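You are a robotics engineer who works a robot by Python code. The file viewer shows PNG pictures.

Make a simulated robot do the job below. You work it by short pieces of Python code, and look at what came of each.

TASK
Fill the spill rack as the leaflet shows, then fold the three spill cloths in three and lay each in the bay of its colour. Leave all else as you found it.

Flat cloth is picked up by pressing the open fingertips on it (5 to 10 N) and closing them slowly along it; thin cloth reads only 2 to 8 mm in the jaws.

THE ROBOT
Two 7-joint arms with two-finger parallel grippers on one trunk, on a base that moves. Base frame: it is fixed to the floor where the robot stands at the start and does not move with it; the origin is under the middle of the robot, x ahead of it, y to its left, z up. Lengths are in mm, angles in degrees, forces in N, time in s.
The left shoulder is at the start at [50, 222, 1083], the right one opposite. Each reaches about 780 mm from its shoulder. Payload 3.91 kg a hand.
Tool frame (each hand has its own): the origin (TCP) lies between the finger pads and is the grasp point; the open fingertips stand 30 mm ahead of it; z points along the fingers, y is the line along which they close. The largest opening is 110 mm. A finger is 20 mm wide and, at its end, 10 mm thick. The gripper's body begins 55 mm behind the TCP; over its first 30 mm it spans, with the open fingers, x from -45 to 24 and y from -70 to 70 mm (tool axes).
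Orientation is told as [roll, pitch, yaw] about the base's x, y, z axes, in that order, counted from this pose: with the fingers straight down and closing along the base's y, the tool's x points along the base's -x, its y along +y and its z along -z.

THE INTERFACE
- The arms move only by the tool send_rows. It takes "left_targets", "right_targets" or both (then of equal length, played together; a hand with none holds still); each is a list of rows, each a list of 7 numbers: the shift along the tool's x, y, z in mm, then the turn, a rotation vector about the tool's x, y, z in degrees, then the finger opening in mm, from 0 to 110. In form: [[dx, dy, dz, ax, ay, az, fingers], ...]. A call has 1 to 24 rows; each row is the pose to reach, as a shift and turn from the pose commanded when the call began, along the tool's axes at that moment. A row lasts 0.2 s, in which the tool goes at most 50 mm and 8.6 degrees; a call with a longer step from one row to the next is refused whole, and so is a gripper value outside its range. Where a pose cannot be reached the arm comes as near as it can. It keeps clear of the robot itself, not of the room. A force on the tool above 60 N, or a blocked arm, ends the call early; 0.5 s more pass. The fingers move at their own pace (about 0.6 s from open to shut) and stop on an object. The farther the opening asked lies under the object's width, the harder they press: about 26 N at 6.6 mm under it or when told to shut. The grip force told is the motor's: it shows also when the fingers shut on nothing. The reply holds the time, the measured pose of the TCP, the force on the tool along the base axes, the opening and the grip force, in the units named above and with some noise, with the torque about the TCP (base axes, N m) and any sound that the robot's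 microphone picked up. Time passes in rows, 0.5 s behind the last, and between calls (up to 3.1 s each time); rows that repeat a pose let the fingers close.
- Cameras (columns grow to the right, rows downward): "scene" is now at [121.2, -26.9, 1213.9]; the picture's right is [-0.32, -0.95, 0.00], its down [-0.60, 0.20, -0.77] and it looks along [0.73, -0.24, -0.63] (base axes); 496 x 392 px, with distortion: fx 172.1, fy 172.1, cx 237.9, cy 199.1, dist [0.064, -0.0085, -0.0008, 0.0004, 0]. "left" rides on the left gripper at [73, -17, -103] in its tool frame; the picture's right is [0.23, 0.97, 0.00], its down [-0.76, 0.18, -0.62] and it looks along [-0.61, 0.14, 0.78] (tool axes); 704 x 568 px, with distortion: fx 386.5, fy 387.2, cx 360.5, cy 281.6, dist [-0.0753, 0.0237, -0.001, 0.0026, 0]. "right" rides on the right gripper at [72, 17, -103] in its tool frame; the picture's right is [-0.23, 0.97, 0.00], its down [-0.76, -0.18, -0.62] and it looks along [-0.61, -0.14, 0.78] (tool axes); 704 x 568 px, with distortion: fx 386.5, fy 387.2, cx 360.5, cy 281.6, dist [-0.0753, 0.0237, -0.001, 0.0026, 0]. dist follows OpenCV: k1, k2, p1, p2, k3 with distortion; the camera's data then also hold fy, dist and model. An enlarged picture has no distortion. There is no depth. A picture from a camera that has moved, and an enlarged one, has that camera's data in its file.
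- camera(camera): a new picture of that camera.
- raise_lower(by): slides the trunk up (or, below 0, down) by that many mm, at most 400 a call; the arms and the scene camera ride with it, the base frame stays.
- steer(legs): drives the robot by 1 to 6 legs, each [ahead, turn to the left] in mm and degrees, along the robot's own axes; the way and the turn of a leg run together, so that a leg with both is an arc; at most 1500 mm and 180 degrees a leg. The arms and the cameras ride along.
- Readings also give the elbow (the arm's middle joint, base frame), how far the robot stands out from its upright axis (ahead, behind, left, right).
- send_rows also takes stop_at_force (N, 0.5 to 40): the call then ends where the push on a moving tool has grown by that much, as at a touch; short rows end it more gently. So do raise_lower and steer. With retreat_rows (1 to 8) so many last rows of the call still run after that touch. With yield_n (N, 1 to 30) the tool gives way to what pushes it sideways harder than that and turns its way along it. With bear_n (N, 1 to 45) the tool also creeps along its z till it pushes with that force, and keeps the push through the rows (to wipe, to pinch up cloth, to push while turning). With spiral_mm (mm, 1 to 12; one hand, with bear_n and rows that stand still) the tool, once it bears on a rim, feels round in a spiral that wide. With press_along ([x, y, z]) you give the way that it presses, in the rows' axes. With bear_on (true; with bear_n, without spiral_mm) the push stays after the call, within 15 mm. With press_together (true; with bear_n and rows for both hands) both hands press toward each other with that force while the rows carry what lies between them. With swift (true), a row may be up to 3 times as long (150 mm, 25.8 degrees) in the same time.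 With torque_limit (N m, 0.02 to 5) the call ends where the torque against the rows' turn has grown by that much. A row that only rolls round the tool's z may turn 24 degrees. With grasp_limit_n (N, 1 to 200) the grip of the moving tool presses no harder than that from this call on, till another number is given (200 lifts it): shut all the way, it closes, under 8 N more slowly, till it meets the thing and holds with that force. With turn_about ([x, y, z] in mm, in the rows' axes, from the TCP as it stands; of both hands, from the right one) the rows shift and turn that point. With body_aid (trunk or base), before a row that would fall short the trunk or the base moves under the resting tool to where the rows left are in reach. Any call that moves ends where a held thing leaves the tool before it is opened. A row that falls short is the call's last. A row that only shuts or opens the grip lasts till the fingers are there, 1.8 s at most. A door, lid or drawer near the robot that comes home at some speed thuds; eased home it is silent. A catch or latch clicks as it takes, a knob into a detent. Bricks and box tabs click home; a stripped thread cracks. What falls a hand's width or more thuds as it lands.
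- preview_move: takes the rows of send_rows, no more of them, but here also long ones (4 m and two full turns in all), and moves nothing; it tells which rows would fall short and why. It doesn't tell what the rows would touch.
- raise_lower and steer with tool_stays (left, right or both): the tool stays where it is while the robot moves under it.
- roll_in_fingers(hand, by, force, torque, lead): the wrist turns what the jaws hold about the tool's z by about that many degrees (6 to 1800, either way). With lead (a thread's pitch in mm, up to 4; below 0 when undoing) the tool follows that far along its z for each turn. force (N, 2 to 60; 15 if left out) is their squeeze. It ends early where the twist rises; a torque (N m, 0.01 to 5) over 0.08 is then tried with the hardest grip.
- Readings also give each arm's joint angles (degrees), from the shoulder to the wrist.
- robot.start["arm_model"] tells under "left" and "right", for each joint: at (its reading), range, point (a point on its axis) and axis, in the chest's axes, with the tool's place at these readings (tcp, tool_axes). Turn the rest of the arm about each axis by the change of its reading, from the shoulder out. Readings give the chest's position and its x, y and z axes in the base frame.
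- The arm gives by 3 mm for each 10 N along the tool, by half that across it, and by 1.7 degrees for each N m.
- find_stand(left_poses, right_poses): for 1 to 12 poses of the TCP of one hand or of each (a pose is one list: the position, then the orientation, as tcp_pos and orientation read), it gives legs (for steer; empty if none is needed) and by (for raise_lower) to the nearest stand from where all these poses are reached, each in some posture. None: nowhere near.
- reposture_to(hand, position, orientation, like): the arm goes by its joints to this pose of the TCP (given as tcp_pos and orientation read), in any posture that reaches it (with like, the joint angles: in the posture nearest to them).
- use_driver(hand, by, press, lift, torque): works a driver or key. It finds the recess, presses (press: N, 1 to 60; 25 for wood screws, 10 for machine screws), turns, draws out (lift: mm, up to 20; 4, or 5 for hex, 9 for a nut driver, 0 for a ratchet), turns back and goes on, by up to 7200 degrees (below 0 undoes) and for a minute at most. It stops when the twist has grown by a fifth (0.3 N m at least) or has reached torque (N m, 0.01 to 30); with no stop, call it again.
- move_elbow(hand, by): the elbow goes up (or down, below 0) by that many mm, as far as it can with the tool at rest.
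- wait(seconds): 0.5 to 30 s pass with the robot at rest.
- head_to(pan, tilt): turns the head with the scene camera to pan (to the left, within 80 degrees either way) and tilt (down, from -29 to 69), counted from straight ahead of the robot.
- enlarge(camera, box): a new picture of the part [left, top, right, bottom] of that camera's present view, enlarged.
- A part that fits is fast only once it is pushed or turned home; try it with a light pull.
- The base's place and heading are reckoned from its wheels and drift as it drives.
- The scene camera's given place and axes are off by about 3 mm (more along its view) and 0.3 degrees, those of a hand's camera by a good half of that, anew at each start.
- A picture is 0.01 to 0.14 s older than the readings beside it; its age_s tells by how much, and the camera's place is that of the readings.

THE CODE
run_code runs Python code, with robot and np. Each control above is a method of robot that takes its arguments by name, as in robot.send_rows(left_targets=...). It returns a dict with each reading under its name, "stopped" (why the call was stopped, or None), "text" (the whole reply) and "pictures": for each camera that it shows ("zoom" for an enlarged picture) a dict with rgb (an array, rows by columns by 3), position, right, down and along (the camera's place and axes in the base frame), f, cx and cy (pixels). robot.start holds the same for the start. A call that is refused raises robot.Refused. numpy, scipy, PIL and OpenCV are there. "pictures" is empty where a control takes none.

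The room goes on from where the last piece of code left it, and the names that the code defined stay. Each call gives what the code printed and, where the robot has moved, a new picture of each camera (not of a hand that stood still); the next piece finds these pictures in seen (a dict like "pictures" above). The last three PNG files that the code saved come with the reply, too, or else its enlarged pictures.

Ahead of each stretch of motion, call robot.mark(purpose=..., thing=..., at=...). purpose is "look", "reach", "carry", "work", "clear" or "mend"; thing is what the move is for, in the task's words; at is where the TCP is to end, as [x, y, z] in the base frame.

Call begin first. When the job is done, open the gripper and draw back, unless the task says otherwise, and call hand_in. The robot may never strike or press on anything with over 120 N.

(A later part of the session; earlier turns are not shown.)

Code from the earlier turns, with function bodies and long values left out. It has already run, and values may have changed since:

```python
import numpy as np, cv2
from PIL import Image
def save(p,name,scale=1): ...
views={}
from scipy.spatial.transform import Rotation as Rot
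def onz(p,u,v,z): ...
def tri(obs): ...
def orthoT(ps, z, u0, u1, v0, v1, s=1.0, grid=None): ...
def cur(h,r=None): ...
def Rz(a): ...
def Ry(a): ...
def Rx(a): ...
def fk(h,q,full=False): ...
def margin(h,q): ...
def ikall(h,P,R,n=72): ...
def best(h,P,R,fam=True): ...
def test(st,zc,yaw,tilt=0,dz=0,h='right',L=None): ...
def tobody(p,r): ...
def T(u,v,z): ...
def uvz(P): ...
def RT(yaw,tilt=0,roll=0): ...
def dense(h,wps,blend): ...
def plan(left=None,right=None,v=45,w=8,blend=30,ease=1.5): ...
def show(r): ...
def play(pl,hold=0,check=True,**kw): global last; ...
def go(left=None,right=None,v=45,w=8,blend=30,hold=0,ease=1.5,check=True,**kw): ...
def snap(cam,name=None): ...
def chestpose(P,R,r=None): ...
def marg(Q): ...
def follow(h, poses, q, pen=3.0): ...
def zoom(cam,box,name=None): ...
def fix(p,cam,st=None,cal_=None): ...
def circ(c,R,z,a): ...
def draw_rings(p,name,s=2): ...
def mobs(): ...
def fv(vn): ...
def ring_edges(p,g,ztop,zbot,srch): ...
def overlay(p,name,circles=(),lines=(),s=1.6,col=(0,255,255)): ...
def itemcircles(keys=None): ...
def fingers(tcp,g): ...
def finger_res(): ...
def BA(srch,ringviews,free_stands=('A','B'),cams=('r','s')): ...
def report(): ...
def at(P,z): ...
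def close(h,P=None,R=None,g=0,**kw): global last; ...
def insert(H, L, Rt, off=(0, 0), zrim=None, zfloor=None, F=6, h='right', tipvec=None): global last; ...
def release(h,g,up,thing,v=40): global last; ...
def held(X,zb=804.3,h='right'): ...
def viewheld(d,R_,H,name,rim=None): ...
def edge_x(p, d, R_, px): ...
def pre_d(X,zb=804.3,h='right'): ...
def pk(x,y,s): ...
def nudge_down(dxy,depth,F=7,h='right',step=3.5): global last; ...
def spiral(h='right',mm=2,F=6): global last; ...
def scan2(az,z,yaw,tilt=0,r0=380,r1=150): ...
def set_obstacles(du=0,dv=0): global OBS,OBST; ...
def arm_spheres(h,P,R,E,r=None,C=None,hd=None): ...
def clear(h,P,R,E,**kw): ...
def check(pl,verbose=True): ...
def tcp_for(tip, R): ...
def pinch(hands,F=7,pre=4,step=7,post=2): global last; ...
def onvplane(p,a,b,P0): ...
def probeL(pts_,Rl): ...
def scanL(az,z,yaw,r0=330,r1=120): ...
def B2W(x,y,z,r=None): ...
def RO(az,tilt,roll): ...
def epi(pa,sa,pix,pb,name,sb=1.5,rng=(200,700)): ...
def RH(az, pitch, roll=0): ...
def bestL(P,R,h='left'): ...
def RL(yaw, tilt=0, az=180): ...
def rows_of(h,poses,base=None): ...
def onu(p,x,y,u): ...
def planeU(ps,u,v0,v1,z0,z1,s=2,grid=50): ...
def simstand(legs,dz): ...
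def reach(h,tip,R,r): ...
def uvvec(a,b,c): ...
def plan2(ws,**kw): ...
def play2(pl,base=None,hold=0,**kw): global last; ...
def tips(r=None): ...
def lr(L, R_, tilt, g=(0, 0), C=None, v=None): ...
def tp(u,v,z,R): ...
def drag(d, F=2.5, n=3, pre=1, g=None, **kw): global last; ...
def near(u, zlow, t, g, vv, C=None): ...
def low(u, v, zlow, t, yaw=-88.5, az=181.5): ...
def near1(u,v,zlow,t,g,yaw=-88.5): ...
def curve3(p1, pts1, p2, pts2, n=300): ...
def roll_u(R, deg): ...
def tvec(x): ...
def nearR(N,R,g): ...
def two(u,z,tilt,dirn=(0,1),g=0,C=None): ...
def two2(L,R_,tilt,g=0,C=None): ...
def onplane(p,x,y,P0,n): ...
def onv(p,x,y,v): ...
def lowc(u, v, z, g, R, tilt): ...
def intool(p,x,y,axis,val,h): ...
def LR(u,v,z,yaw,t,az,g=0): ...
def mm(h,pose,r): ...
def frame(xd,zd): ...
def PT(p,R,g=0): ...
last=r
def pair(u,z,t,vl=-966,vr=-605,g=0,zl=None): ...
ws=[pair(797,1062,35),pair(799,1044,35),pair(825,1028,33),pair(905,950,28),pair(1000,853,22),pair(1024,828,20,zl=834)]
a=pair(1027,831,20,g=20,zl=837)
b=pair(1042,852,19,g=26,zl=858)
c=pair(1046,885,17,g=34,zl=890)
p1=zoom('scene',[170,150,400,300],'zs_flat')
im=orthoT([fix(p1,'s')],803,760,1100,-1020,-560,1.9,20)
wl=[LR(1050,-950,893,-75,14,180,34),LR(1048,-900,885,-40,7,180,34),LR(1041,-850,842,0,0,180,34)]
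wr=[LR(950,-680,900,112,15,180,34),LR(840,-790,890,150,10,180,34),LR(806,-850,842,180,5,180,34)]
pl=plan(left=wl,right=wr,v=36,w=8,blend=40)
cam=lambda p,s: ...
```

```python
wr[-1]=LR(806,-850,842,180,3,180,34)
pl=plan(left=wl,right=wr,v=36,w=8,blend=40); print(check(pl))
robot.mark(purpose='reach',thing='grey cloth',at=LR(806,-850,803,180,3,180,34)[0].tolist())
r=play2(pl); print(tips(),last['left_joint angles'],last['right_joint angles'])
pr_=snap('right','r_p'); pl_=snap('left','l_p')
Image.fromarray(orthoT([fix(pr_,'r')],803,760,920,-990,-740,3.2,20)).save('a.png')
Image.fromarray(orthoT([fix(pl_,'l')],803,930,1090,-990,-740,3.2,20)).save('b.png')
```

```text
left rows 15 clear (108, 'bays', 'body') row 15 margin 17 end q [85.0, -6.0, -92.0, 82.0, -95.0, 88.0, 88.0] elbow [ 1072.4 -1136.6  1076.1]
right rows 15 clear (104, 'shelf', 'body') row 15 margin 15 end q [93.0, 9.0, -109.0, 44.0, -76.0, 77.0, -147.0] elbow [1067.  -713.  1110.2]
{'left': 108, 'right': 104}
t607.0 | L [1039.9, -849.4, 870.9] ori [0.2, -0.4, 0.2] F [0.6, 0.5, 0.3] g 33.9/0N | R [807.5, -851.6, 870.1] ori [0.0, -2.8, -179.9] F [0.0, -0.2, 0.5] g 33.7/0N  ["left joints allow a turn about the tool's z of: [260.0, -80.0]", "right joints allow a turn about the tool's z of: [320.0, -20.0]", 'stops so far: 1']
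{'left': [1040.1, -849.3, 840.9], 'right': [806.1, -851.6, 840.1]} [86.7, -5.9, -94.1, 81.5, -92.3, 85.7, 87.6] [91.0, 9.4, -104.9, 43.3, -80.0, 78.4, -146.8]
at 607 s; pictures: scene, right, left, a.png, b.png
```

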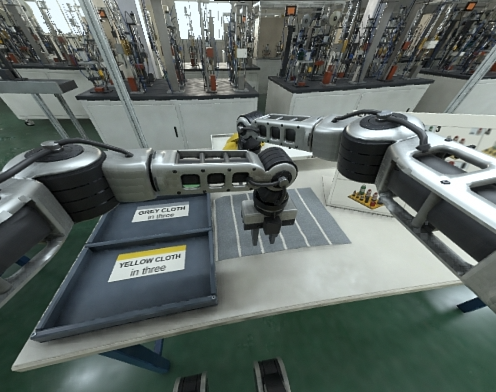

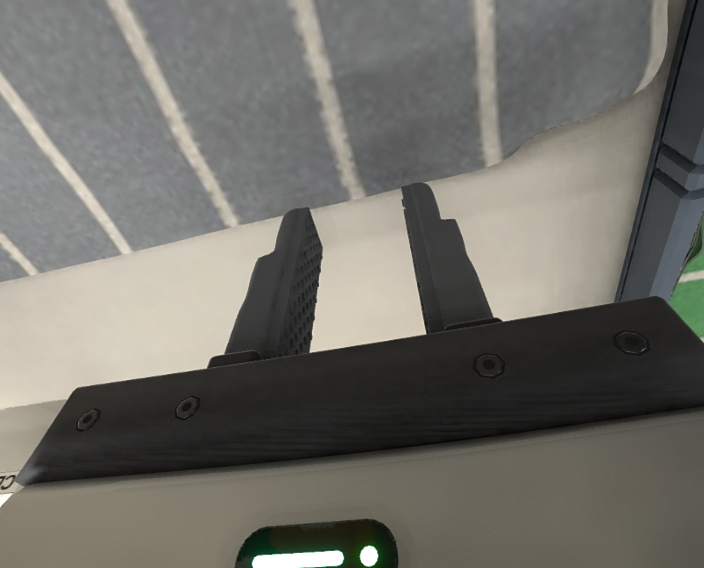

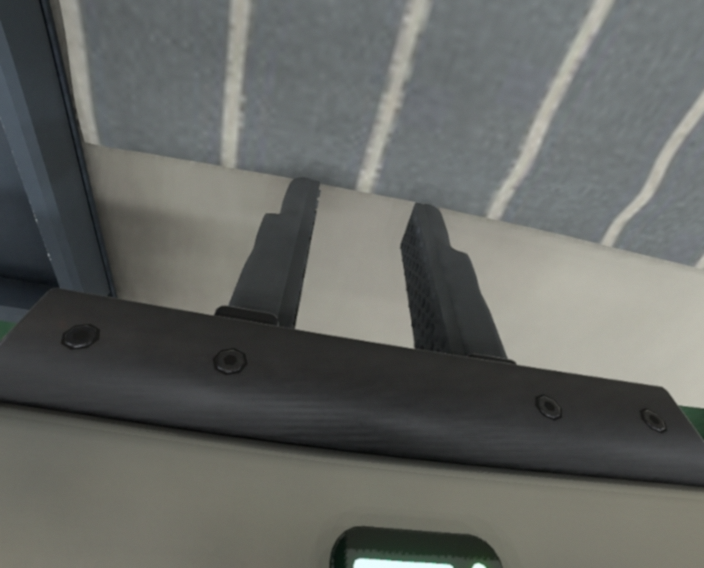

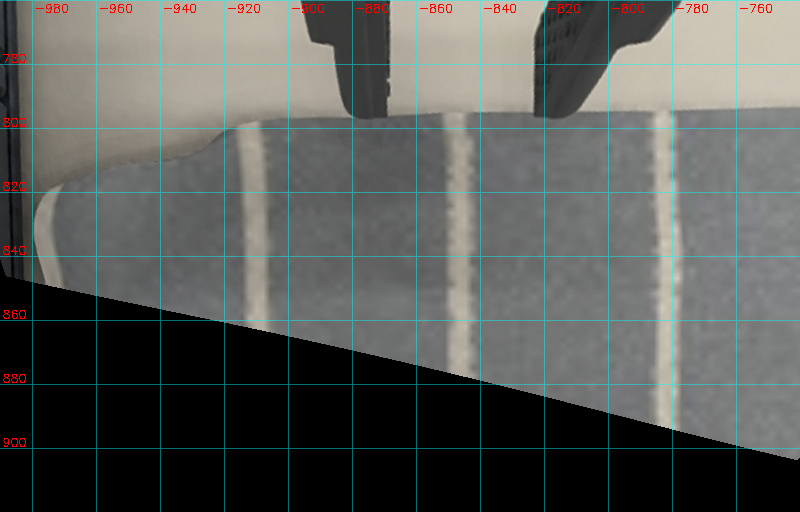

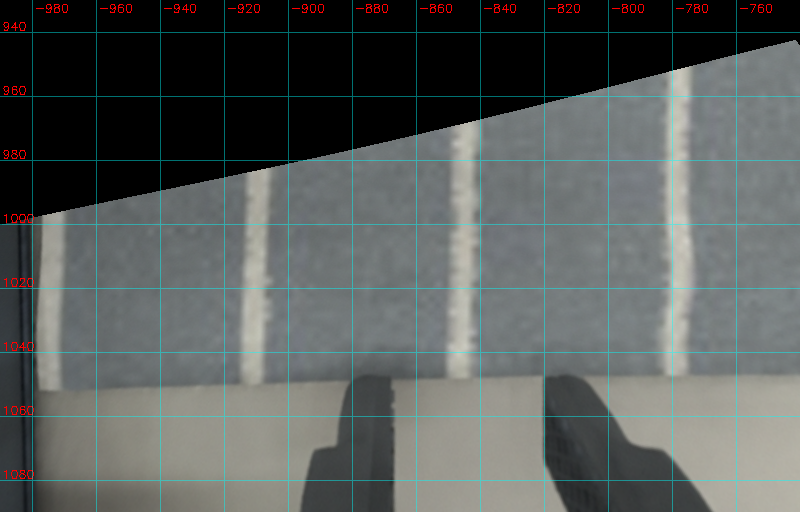

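```python
wl=[LR(1038.5,-851,808,0,0,180,34)]; wr=[LR(806,-851,808.5,180,3,180,34)]
pl=plan(left=wl,right=wr,v=18,w=6); r=play2(pl); print(tips())
r=pinch(['left','right'],F=7,pre=3,step=7,post=3); print(tips())
p1=zoom('scene',[200,190,360,280],'zs_flat'); save(p1,'a.png',1.6)
```

```text
t608.3 | L [1039.5, -851.2, 840.1] ori [0.2, 0.2, 0.1] F [-0.3, -0.1, 0.2] g 33.9/0N | R [806.8, -850.1, 839.3] ori [-0.1, -3.4, 180.0] F [-0.2, -0.1, -0.4] g 33.7/0N  ["left joints allow a turn about the tool's z of: [260.0, -80.0]", "right joints allow a turn about the tool's z of: [320.0, -20.0]", 'stops so far: 1']
{'left': [1039.4, -851.1, 810.1], 'right': [805.0, -850.1, 809.4]}
t611.8 | L [1039.7, -850.6, 831.4] ori [0.1, 0.4, 0.0] F [-0.6, -0.1, 7.5] g 0.3/17N | R [808.8, -851.4, 831.5] ori [0.0, -3.5, -179.9] F [0.4, -0.4, 7.3] g 2.3/26N  ["left joints allow a turn about the tool's z of: [260.0, -80.0]", "right joints allow a turn about the tool's z of: [320.0, -20.0]", 'stops so far: 1']
{'left': [1039.5, -850.6, 801.4], 'right': [807.0, -851.4, 801.6]}
at 612 s; pictures: scene, right, left, a.png
```

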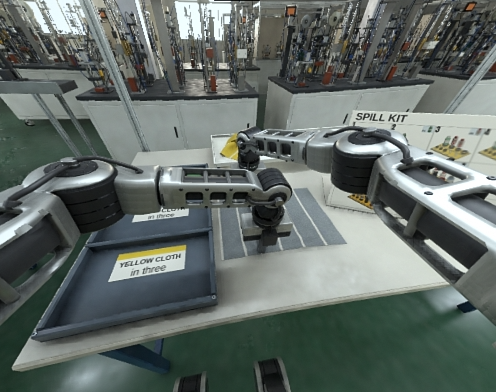

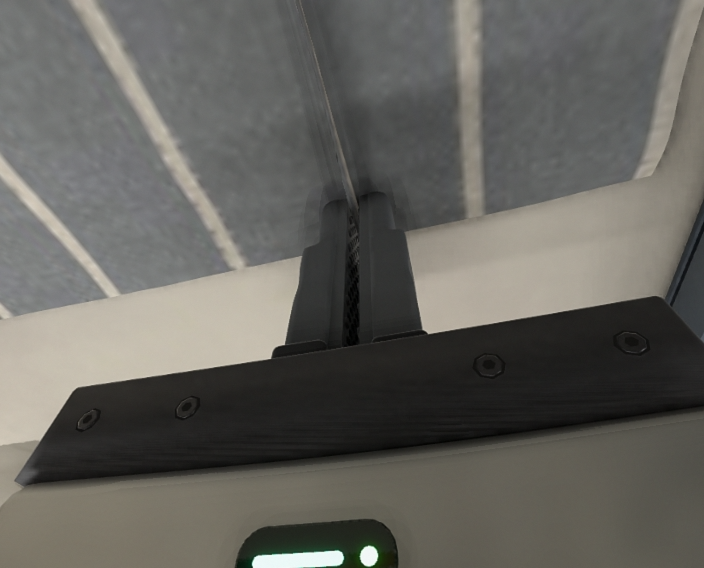

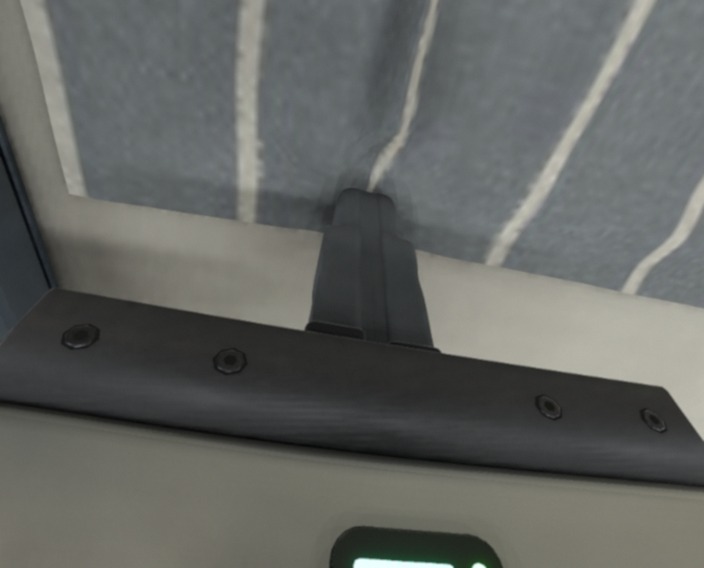

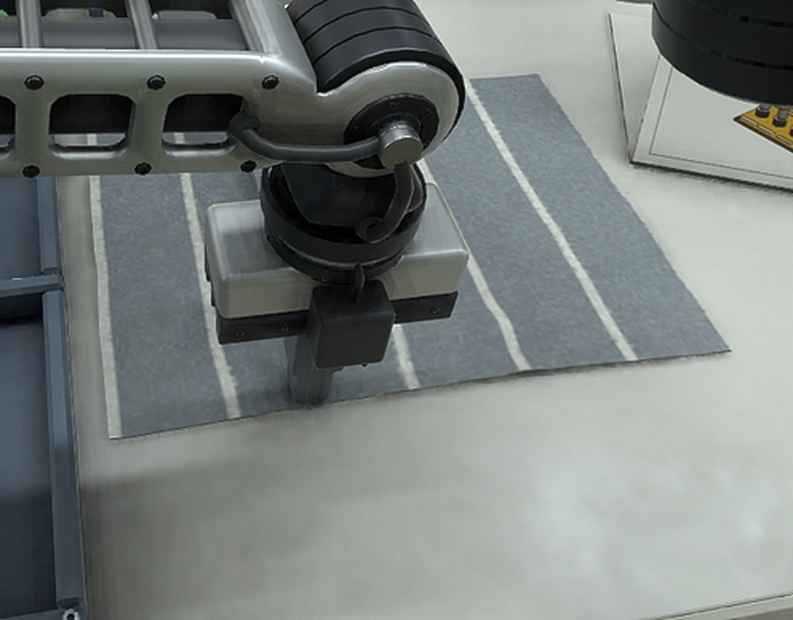

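```python
robot.mark(purpose='mend',thing='grey cloth',at=LR(1038,-851,803,0,0,180)[0].tolist())
poses=[LR(1039,-851,814,0,0,180,4),LR(1039,-851,822,0,0,180,20),LR(1039,-851,822,0,0,180,36)]
r=play2({'left':poses}); print(tips())
p1=zoom('left',[200,0,560,320],'zl_h'); save(p1,'a.png')
```

```text
t613.4 | L [1037.1, -853.3, 849.0] ori [-0.0, 0.1, -0.0] F [0.6, 0.5, 0.0] g 36.0/0N | R [808.8, -851.3, 831.5] ori [0.0, -3.5, 180.0] F [1.3, -2.3, 7.2] g 2.3/26N  ["left joints allow a turn about the tool's z of: [250.0, -80.0]", 'stops so far: 1']
{'left': [1037.0, -853.3, 819.0], 'right': [807.0, -851.3, 801.6]}
at 613 s; pictures: scene, left, a.png
```

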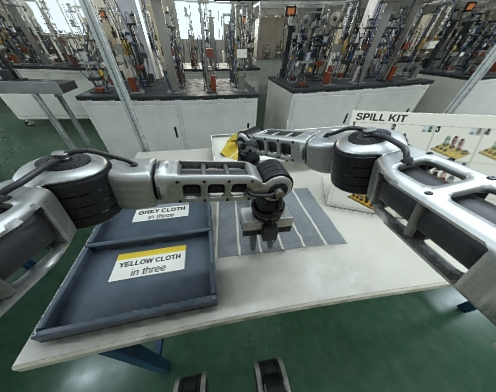

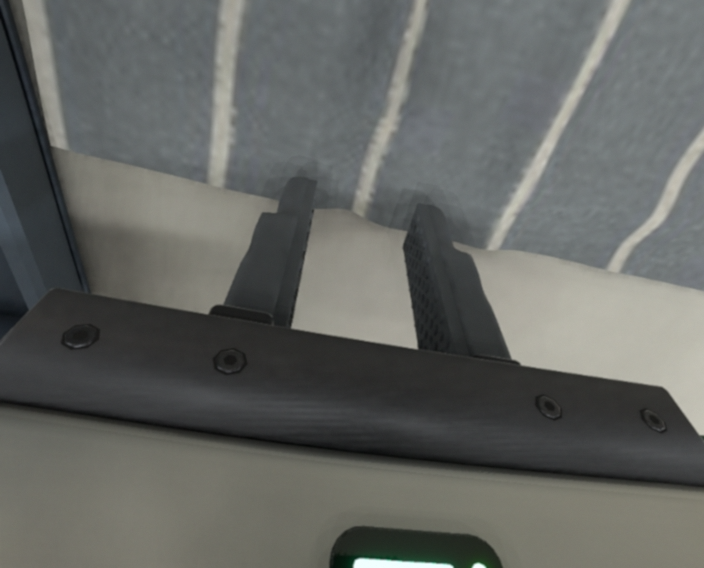

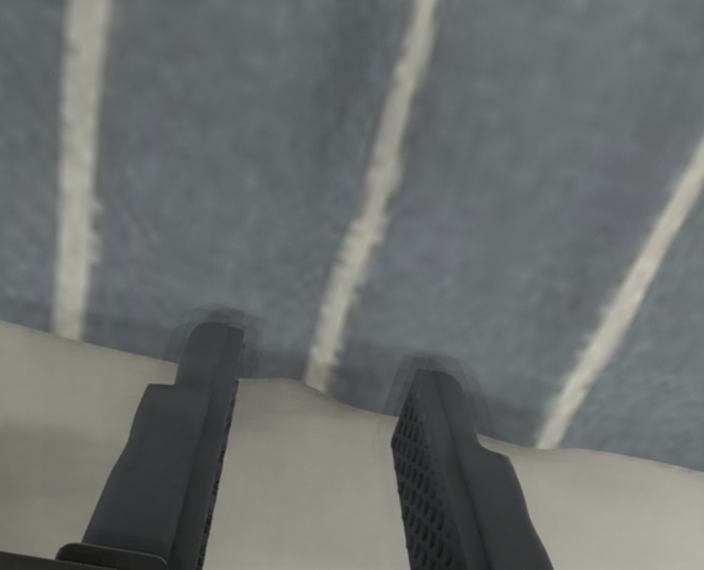

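```python
pl_=snap('left','l_p')
Image.fromarray(orthoT([fix(pl_,'l')],803,950,1090,-990,-740,3.2,20)).save('b.png')
p1=zoom('scene',[235,225,305,270],'zs_flat'); save(p1,'a.png',1.6)
```

```text
at 613 s; pictures: b.png, a.png
```

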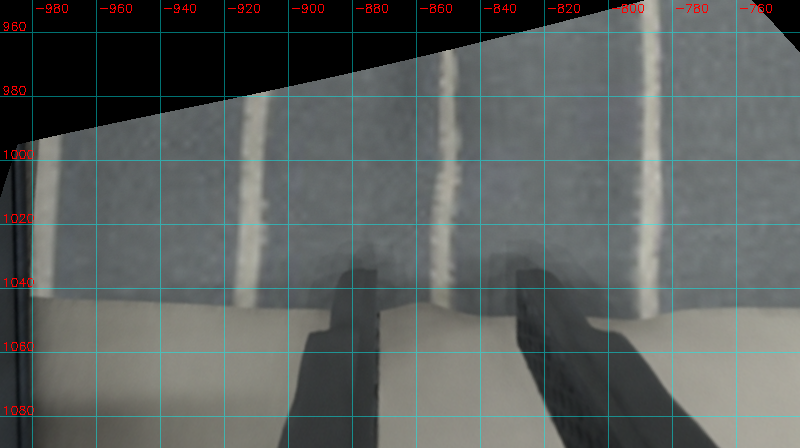

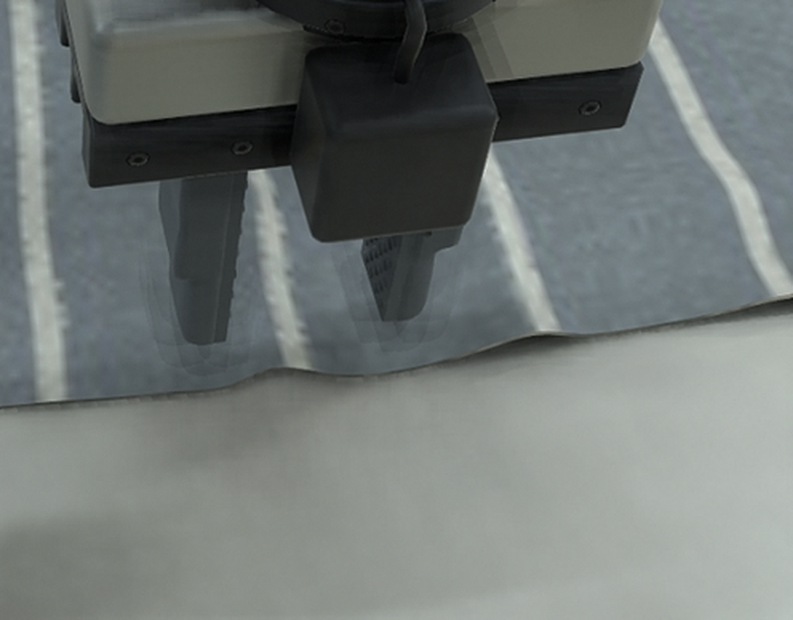

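```python
poses=[LR(1036.5,-855,813,0,2,180,36),LR(1036.5,-856,808,0,4,180,36)]
r=play2({'left':poses}); print(tips())
r=pinch('left',F=7,pre=3,step=5.5,post=3); print(tips())
p1=zoom('left',[200,0,560,320],'zl_h'); save(p1,'a.png')
```

```text
t614.3 | L [1040.0, -854.2, 837.8] ori [0.1, 3.9, 0.0] F [-0.3, 0.1, 0.0] g 36.0/0N | R [808.8, -851.3, 831.5] ori [0.0, -3.5, 180.0] F [-0.3, 0.1, 7.9] g 2.3/26N  ["left joints allow a turn about the tool's z of: [260.0, -80.0]", 'stops so far: 1']
{'left': [1038.0, -854.1, 807.9], 'right': [807.0, -851.3, 801.6]}
t619.6 | L [1039.3, -852.5, 831.4] ori [0.0, 4.0, 0.1] F [-1.3, -1.2, 7.9] g 2.5/26N | R [808.8, -851.4, 831.6] ori [0.0, -3.6, 180.0] F [0.1, -0.6, 6.1] g 2.3/26N  ["left joints allow a turn about the tool's z of: [260.0, -80.0]", 'stops so far: 1']
{'left': [1037.3, -852.5, 801.5], 'right': [806.9, -851.4, 801.7]}
at 620 s; pictures: scene, left, a.png
```

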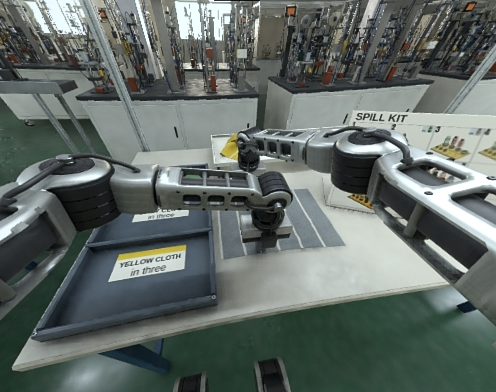

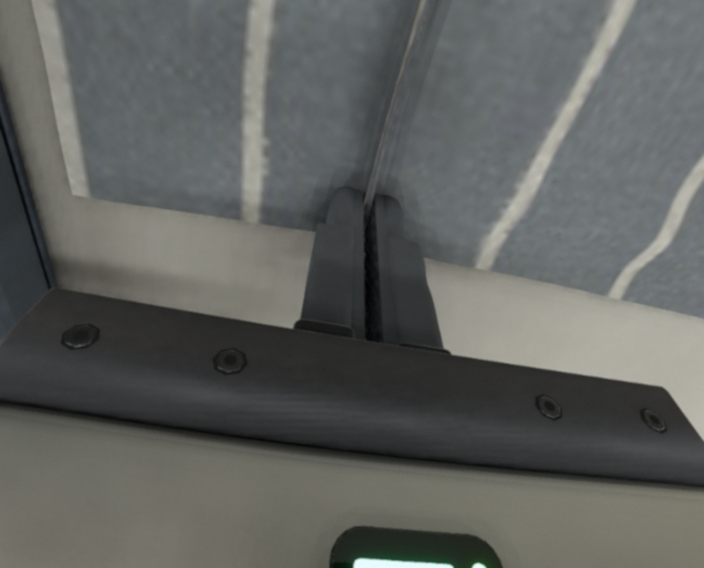

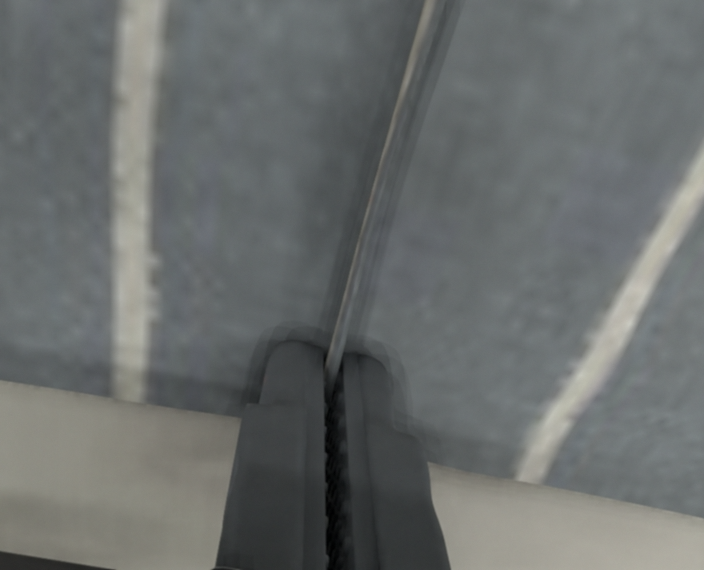

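```python
def setpair():
    global PAIR
    tl_={h:cur(h)[0]+30*cur(h)[1][:,2] for h in ('left','right')}
    d=tl_['right']-tl_['left']; d[2]=0; sep=np.linalg.norm(d); e=d/sep
    F=np.stack([np.cross(e,[0,0,1.]),e,[0,0,1.]],1)   # x: toward robot once turned, y: left->right
    PAIR=dict(sep=sep,R={h:F.T@cur(h)[1] for h in tl_})
def pp(u,v,z,phi,t,g=0,sep=None,roll=(0,0),dz=0,du=0):
    # phi: turn still to go (deg, ccw from the bay's direction); t: fingers lean away from the robot
    F=Rz(phi-14.8); Ft=F@Ry(t); out={}; sep=sep or PAIR['sep']
    for i,(h,s) in enumerate((('left',-1),('right',1))):
        R=F@Rx(-roll[i])@Ry(t)@PAIR['R'][h]; tip=T(u,v,z)+F@np.array([s*du/2,s*sep/2,s*dz/2]); out[h]=(tip-30*R[:,2],R,g)
    return out
setpair(); print(PAIR['sep'])
x=pp(922,-852,802,89.7,0); print({h:(uvz(x[h][0]),np.degrees(Rot.from_matrix(x[h][1].T@cur(h)[1]).magnitude())) for h in x})
x=pp(953,-1141,1095,1.5,25); print({h:(uvz(x[h][0]+30*x[h][1][:,2]),[uvz(100*x[h][1][:,k]).round().tolist() for k in range(3)]) for h in x})
for u,z,t in ((953,1095,20),(953,1095,30),(953,1095,40),(953,1046,30),(880,985,20),(812,920,12),(812,920,20),(812,920,28),(935,820,25),(935,820,35)):
    x=pp(u,-1141,z,1.5,t); print(u,z,t,mm('left',x['left'],last),mm('right',x['right'],last))
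```

```text
230.30952424233803
{'left': (array([1039.2, -852.6,  831.9]), np.float64(0.037751075419852405)), 'right': (array([ 808.7, -851.4,  831.9]), np.float64(0.037751075419853786))}
{'left': (array([  956. , -1256.1,  1095. ]), [[-0.0, 100.0, 7.0], [91.0, 3.0, -42.0], [-42.0, 6.0, -90.0]]), 'right': (array([  950. , -1025.9,  1095. ]), [[0.0, -100.0, -6.0], [-91.0, -3.0, 42.0], [-42.0, 5.0, -90.0]])}
953 1095 20 (396, 28, -50) (491, 22, -17)
953 1095 30 (359, 31, -45) (460, 25, -9)
953 1095 40 (322, 23, -42) (431, 26, 0)
953 1046 30 (337, 26, -42) (443, 25, -4)
880 985 20 (424, 38, -51) (514, 20, -23)
812 920 12 (512, 40, -65) (589, None, None)
812 920 20 (482, 45, -58) (563, 11, -38)
812 920 28 (454, 49, -52) (539, 17, -28)
935 820 25 (354, 30, -54) (457, 25, -5)
935 820 35 (328, 24, -52) (437, 25, 4)
at 620 s; pictures: none, as the robot has not moved
```

```python
ws=[pp(922,-850,900,89.7,0),pp(925,-885,1085,78,6),pp(940,-1020,1098,42,17),pp(953,-1141,1092,1.5,26)]
pl=plan2(ws,v=34,w=7,blend=60); print(check(pl))
d=[np.linalg.norm(a[0]+30*a[1][:,2]-b[0]-30*b[1][:,2]) for a,b in zip(pl['left'],pl['right'])]; print(np.round(d))
print(robot.preview_move(left_targets=rows_of('left',pl['left'][:24]),right_targets=rows_of('right',pl['right'][:24]))['text'])
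```

```text
left rows 22 clear (88, 'bays', 'body') row 1 margin 4 end q [110.0, 66.0, -77.0, 109.0, -87.0, 96.0, -45.0] elbow [ 1234.8 -1449.1  1156.1]
right rows 22 clear (89, 'bays', 'body') row 1 margin 19 end q [133.0, -1.0, -106.0, 81.0, -70.0, 80.0, -14.0] elbow [1143.7 -765.7 1304.2]
{'left': 88, 'right': 89}
[230. 230. 230. 230. 229. 229. 229. 229. 225. 221. 219. 219. 220. 221.
 223. 221. 218. 216. 217. 220. 226. 230.]
every row is in reach
at 620 s; pictures: scene
```

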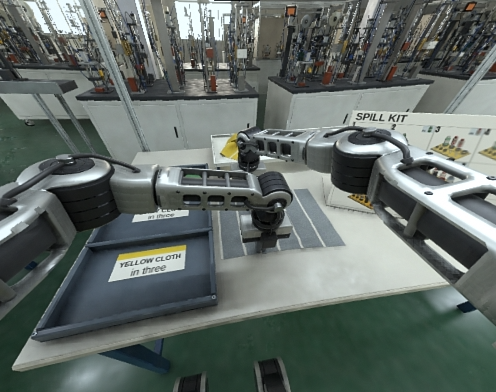

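```python
def pplan(K,v=30,w=7,blend=30,ease=1.5,**kw):
    K=np.array(K,float); n=len(K)-1; t=np.linspace(0,n,n*60+1)
    X=np.stack([np.interp(t,range(n+1),K[:,i]) for i in range(K.shape[1])],1)
    for i in range(1,n):
        a=np.linalg.norm(K[i,:3]-K[i-1,:3]); b=np.linalg.norm(K[i+1,:3]-K[i,:3]); bl=blend[i-1] if hasattr(blend,'__len__') else blend
        if a<1 or b<1 or bl<=0: continue
        fa=min(.5,bl/a); fb=min(.5,bl/b); A=K[i]+(K[i-1]-K[i])*fa; B=K[i]+(K[i+1]-K[i])*fb
        m=(t>=i-fa)&(t<=i+fb); s=np.interp(t[m],[i-fa,i,i+fb],[0,.5,1])[:,None]; X[m]=(1-s)**2*A+2*s*(1-s)*K[i]+s*s*B
    Ps=[pp(*x,**kw) for x in X]; ds=0
    for h in ('left','right'):
        P=np.array([p[h][0] for p in Ps]); Rs=Rot.from_matrix([p[h][1] for p in Ps])
        ds=np.maximum(ds,np.maximum(np.linalg.norm(np.diff(P,axis=0),axis=1)/v,np.degrees((Rs[:-1].inv()*Rs[1:]).magnitude())/w))
    S=np.r_[0,np.cumsum(ds+1e-9)]; N=max(1,int(np.ceil(S[-1]+(ease*0.8 if S[-1]>1 else 0))))
    while True:
        k=np.arange(N)+0.5; sp=np.minimum(1,np.minimum(k+0.25,N-k+0.25)/ease); sp*=S[-1]/sp.sum()
        if sp.max()<=1.02: break
        N+=1
    tt=np.interp(np.cumsum(sp),S,t); Xs=np.stack([np.interp(tt,t,X[:,i]) for i in range(X.shape[1])],1)
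    Ps=[pp(*x,**kw) for x in Xs]; return {h:[p[h] for p in Ps] for h in ('left','right')}
def pnow():
    tl_=tips(); a=np.array(tl_['left']); b=np.array(tl_['right']); c=(a+b)/2; d=b-a
    phi=np.degrees(np.arctan2(-d[0],d[1])); z=Rz(phi-14.8).T@(cur('left')[1][:,2]+cur('right')[1][:,2])
    return [c[0],c[1],c[2],phi,np.degrees(np.arctan2(-z[0],-z[2]))]
print(pnow())
K=[pnow(),(922,-850,900,89.7,0),(920,-890,1085,76,8),(932,-1020,1098,42,20),(953,-1141,1092,1.5,28)]
pl=pplan(K,v=36,w=7,blend=60); print(check(pl))
robot.mark(purpose='carry',thing='grey cloth',at=pl['right'][-1][0].tolist())
r=play2(pl); print(tips(),last['left_joint angles'],last['right_joint angles'])
```

```text
[np.float64(922.0999999999999), np.float64(-851.95), np.float64(801.6), np.float64(89.72645451994615), np.float64(0.02166427447736422)]
left rows 20 clear (89, 'bays', 'body') row 1 margin 4 end q [110.0, 67.0, -76.0, 111.0, -89.0, 94.0, -44.0] elbow [ 1239.3 -1451.8  1153.5]
right rows 20 clear (90, 'bays', 'body') row 1 margin 21 end q [135.0, -1.0, -108.0, 83.0, -71.0, 78.0, -13.0] elbow [1149.  -765.6 1309.8]
{'left': 89, 'right': 90}
t624.6 | L [967.9, -1258.7, 1117.1] ori [-27.9, 3.4, -90.0] F [0.1, 0.3, 0.0] g 2.5/26N | R [962.0, -1028.2, 1113.7] ori [27.7, -3.7, 90.2] F [-0.5, 0.9, -1.1] g 2.3/26N  ["left joints allow a turn about the tool's z of: [120.0, -210.0]", "right joints allow a turn about the tool's z of: [190.0, -160.0]", 'stops so far: 1']
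{'left': [953.9, -1257.1, 1090.6], 'right': [948.0, -1026.5, 1087.2]} [122.3, 66.8, -92.1, 110.3, -85.4, 89.0, -45.1] [129.8, -0.3, -102.0, 81.7, -76.7, 83.3, -12.0]
at 625 s; pictures: scene, right, left
```

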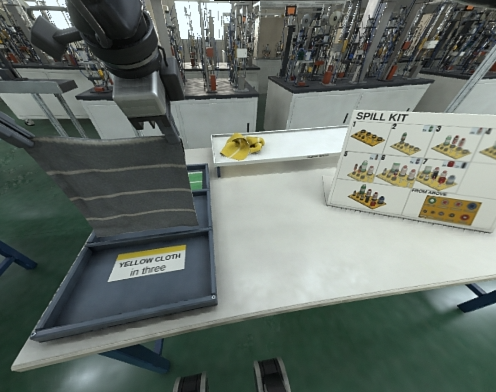

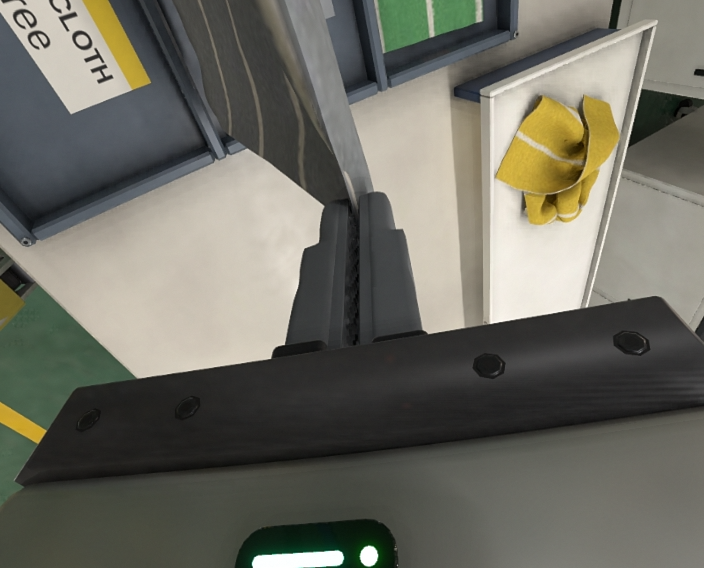

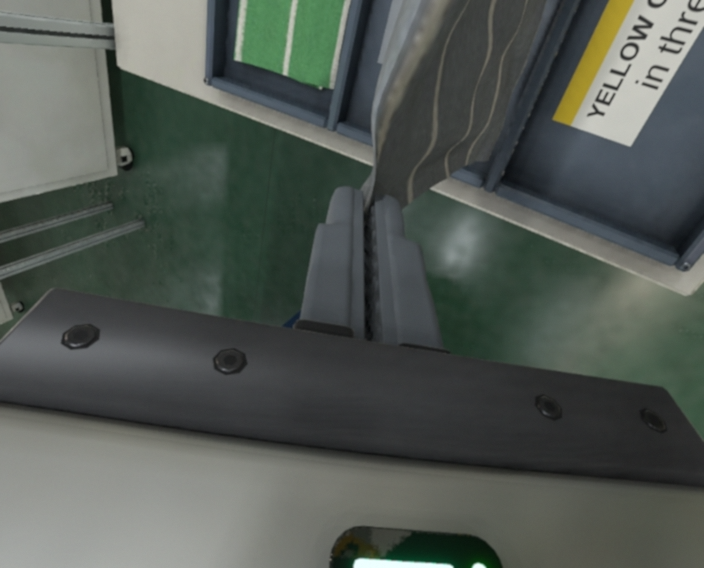

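```python
ps=zoom('scene',[40,90,230,270],'zs_h'); save(ps,'a.png',1.8)
pr_=snap('right','r_h'); pl_=snap('left','l_h'); save(pr_,'b.png'); save(pl_,'c.png')
```

```text
at 626 s; pictures: a.png, b.png, c.png
```

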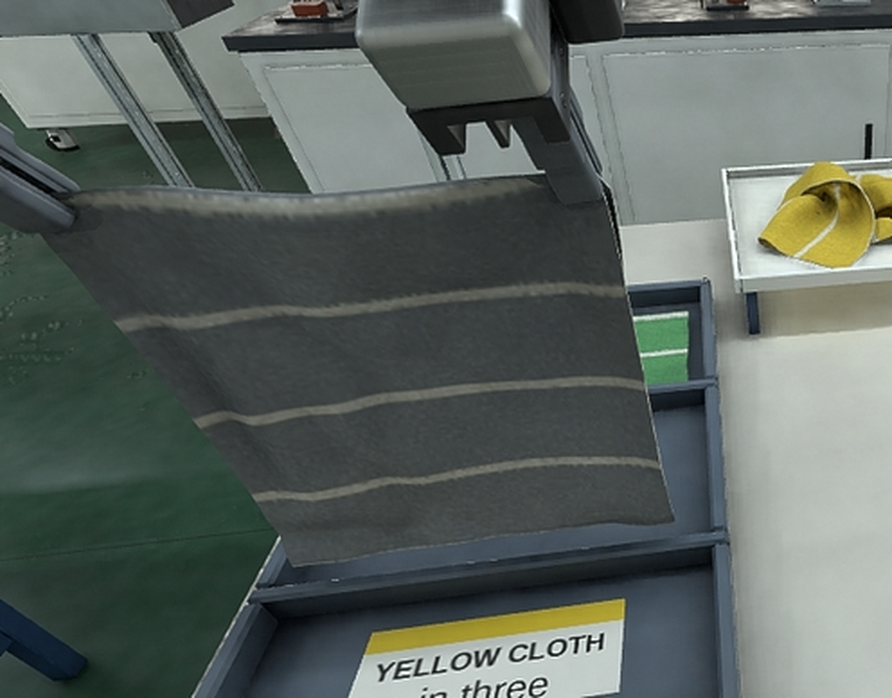

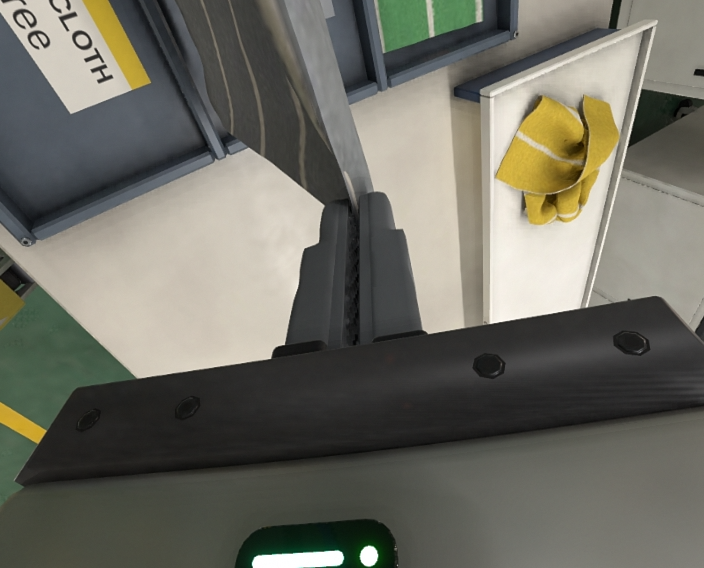

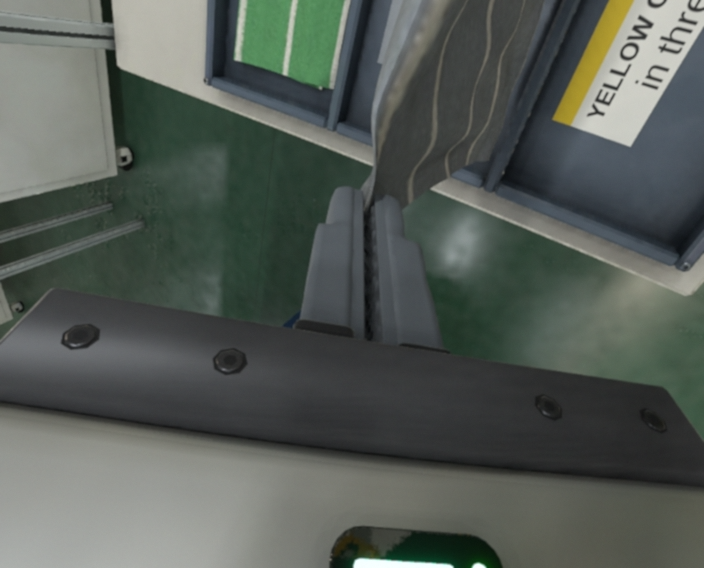

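```python
pr_=zoom('right',[160,0,380,190],'zr_h'); pl_=zoom('left',[360,0,590,200],'zl_h'); save(pr_,'b.png'); save(pl_,'c.png')
S=fix(views['zs_h'],'s')
for q in ((291,565),(400,552),(500,534),(600,523),(675,522)):
    x,y=pk(*q,1.8); print(q,[uvz(onz(S,x,y,z))[:2].round().tolist() for z in (842,848,854)])
```

```text
(291, 565) [[967.0, -1274.0], [972.0, -1269.0], [977.0, -1264.0]]
(400, 552) [[965.0, -1204.0], [970.0, -1200.0], [976.0, -1196.0]]
(500, 534) [[958.0, -1139.0], [964.0, -1136.0], [969.0, -1133.0]]
(600, 523) [[958.0, -1070.0], [963.0, -1068.0], [968.0, -1066.0]]
(675, 522) [[964.0, -1017.0], [969.0, -1016.0], [974.0, -1014.0]]
at 626 s; pictures: b.png, c.png
```

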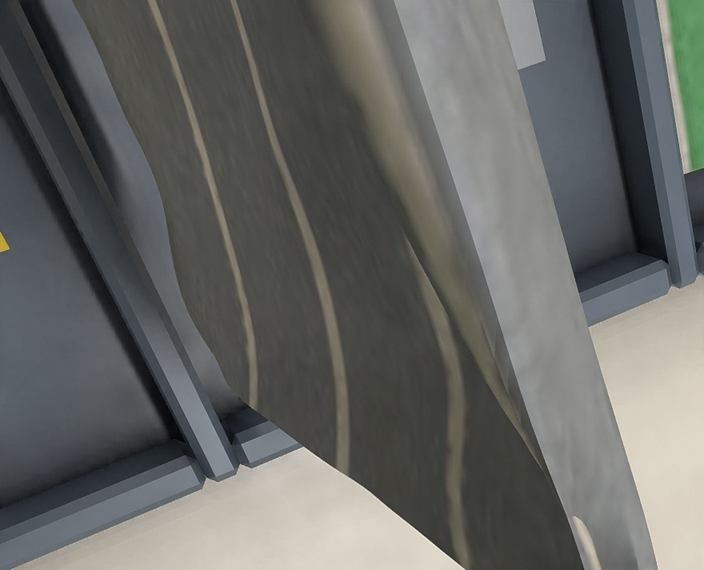

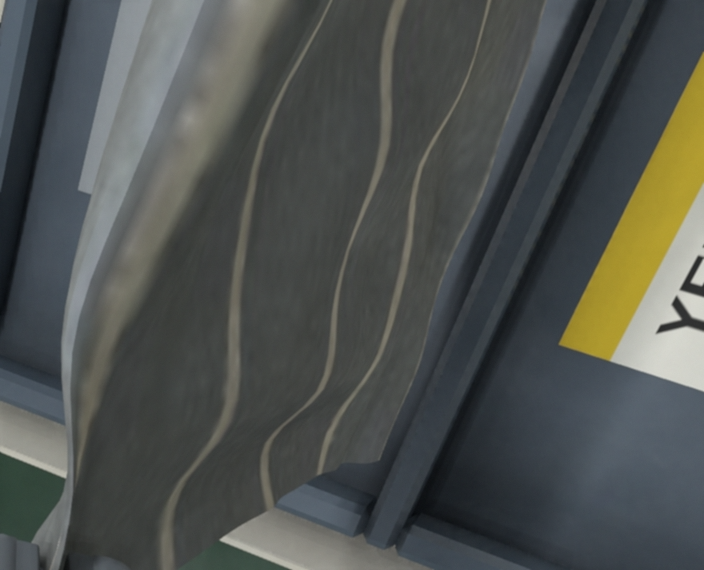

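```python
Rr_=fix(views['zr_h'],'r'); Lc=fix(views['zl_h'],'l')
X,e=tri([(S,*pk(291,565,1.8)),(Lc,380,461)]); print('left',uvz(X),e)
X,e=tri([(S,*pk(675,522,1.8)),(Rr_,229,386)]); print('right',uvz(X),e)
for x in curve3(S,[pk(*q,1.8) for q in [(500,534),(560,526),(620,523)]],Rr_,[(229,386),(195,330),(175,280),(163,200),(140,140),(105,70),(76,0)]): print(x)
for x in curve3(S,[pk(*q,1.8) for q in [(340,560),(400,552)]],Lc,[(380,461),(410,380),(432,310),(450,255),(485,185),(510,100),(545,0)]): print(x)
```

```text
left [  968.8 -1271.6   844.3] [0.2, 0.2]
right [  960.8 -1013.7   841.7] [3.7, 3.7]
([965.7, -1118.5, 860.5], 14.3, 299)
([955.8, -1098.4, 841.2], 0.0, 269)
([955.9, -1057.0, 837.9], 0.0, 132)
([966.0, -1243.4, 840.7], 0.0, 57)
([961.3, -1207.3, 837.2], 0.0, 137)
at 626 s; pictures: none, as the robot has not moved
```

```python
K=[pnow(),(941,-1139.5,1064,1.5,26),(939,-1139.5,1049,1.5,26),(918,-1140,1029,1.5,25),(870,-1141,979,1.5,23),(810,-1142.5,912,1.5,22)]
pl=pplan(K,v=18,w=5,blend=12,sep=232.3); print(check(pl))
robot.mark(purpose='work',thing='grey cloth',at=pl['right'][-1][0].tolist())
r=play2(pl); print(tips(),last['left_joint angles'],last['right_joint angles'])
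ps=zoom('scene',[80,150,230,260],'zs_h'); save(ps,'a.png',1.8)
Image.fromarray(orthoT([fix(ps,'s')],806,780,1000,-1310,-970,2.6,20)).save('b.png')
```

```text
left rows 14 clear (126, 'bays', 'body') row 14 margin 26 end q [91.0, 49.0, -89.0, 79.0, -98.0, 71.0, -58.0] elbow [ 1155.4 -1397.5  1105.2]
right rows 14 clear (130, 'bays', 'body') row 14 margin 11 end q [101.0, -12.0, -112.0, 43.0, -85.0, 71.0, -35.0] elbow [1081.5 -824.7 1147.7]
{'left': 126, 'right': 130}
t628.9 | L [828.0, -1258.7, 938.3] ori [-21.8, 3.9, -89.6] F [-0.5, -0.9, -0.5] g 2.5/26N | R [816.9, -1027.8, 940.5] ori [22.3, -3.2, 90.5] F [-0.1, 1.0, -0.4] g 2.3/25N  ["left joints allow a turn about the tool's z of: [110.0, -230.0]", "right joints allow a turn about the tool's z of: [210.0, -130.0]", 'stops so far: 1']
{'left': [816.8, -1256.8, 910.5], 'right': [805.5, -1026.4, 912.8]} [97.5, 48.8, -99.8, 79.6, -92.8, 66.0, -56.8] [100.8, -12.4, -112.6, 43.2, -84.7, 70.4, -34.4]
at 629 s; pictures: scene, right, left, a.png, b.png
```

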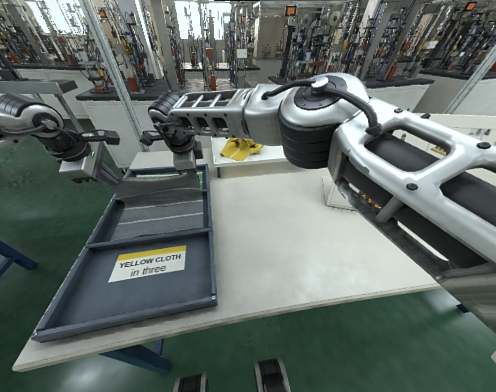

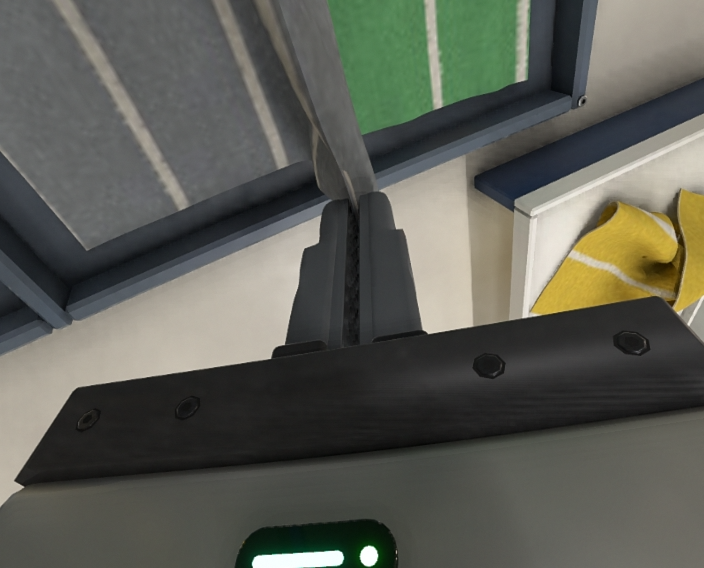

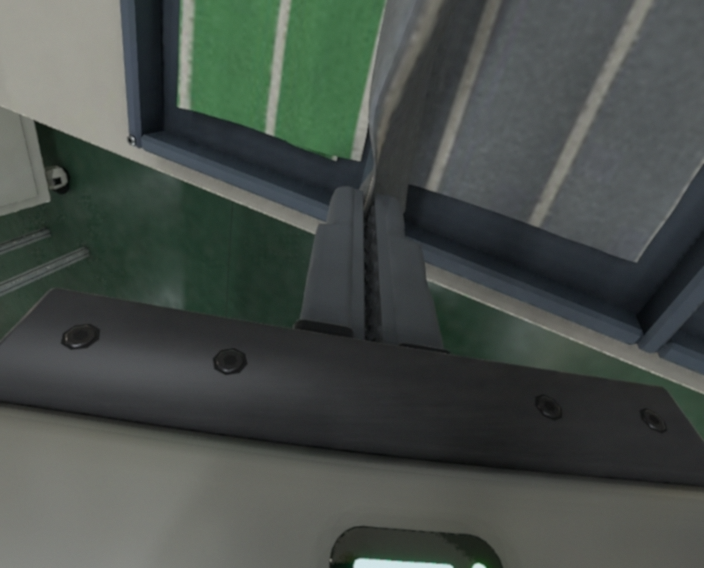

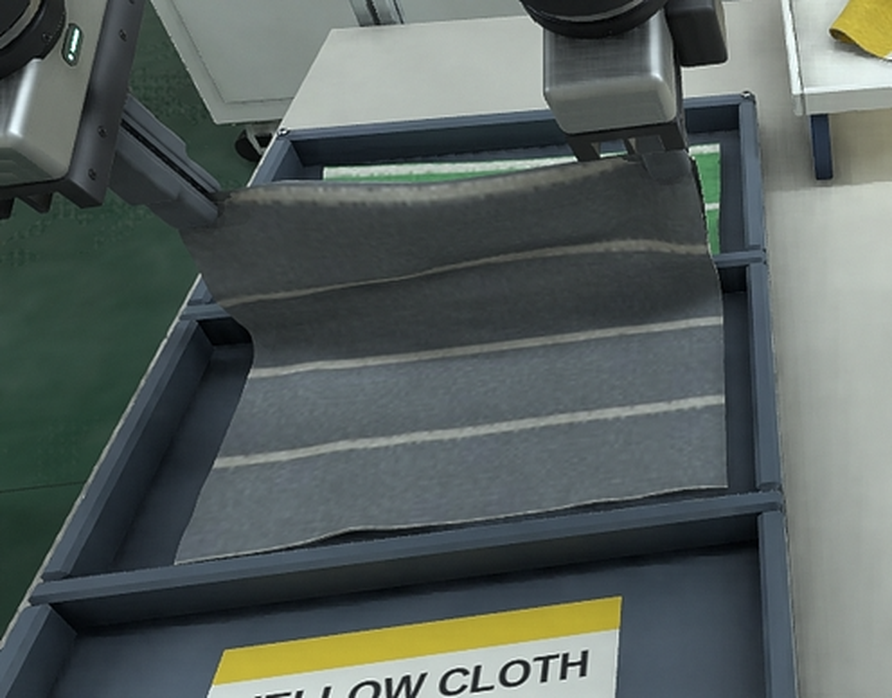

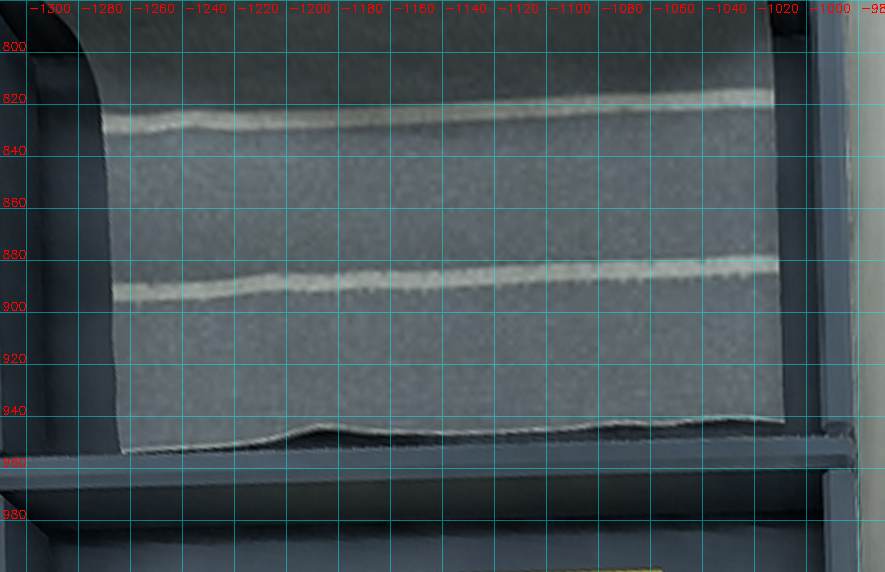

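```python
K=[pnow(),(837,-1142,915,2.4,24),(872,-1141,885,2.4,26),(903,-1140.5,854,2.4,28)]
pl=pplan(K,v=16,w=5,blend=14,sep=232.3); print(check(pl))
robot.mark(purpose='work',thing='grey cloth',at=pp(938,-1140,819,2.4,28)['right'][0].tolist())
r=play2(pl); print(tips())
ps=zoom('scene',[80,160,230,260],'zs_h'); save(ps,'c.png',1.8)
pr_=snap('right','zr_h'); pl_=snap('left','zl_h')
for n,(k,c) in enumerate((('zr_h','r'),('zl_h','l'))):
    im=orthoT([fix(views[k],c)],811,770,1000,-1310,-970,2.6,20); Image.fromarray(im).save('ab'[n]+'.png')
```

```text
left rows 9 clear (62, 'bays', 'body') row 9 margin 34 end q [91.0, 66.0, -102.0, 110.0, -114.0, 58.0, -37.0] elbow [ 1228.5 -1450.   1102.5]
right rows 9 clear (61, 'bays', 'body') row 9 margin 12 end q [102.0, -3.0, -115.0, 82.0, -104.0, 67.0, -1.0] elbow [1072.2 -775.8 1156.1]
{'left': 62, 'right': 61}
t631.4 | L [919.3, -1258.2, 881.1] ori [-28.2, 3.8, -89.6] F [0.0, 0.0, -0.1] g 2.5/26N | R [911.4, -1026.8, 881.7] ori [27.5, -3.5, 90.6] F [-0.4, -0.9, -0.7] g 2.3/26N  ["left joints allow a turn about the tool's z of: [140.0, -210.0]", "right joints allow a turn about the tool's z of: [200.0, -170.0]", 'stops so far: 1']
{'left': [905.1, -1256.6, 854.7], 'right': [897.6, -1025.4, 855.1]}
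at 631 s; pictures: scene, right, left, c.png, a.png, b.png
```

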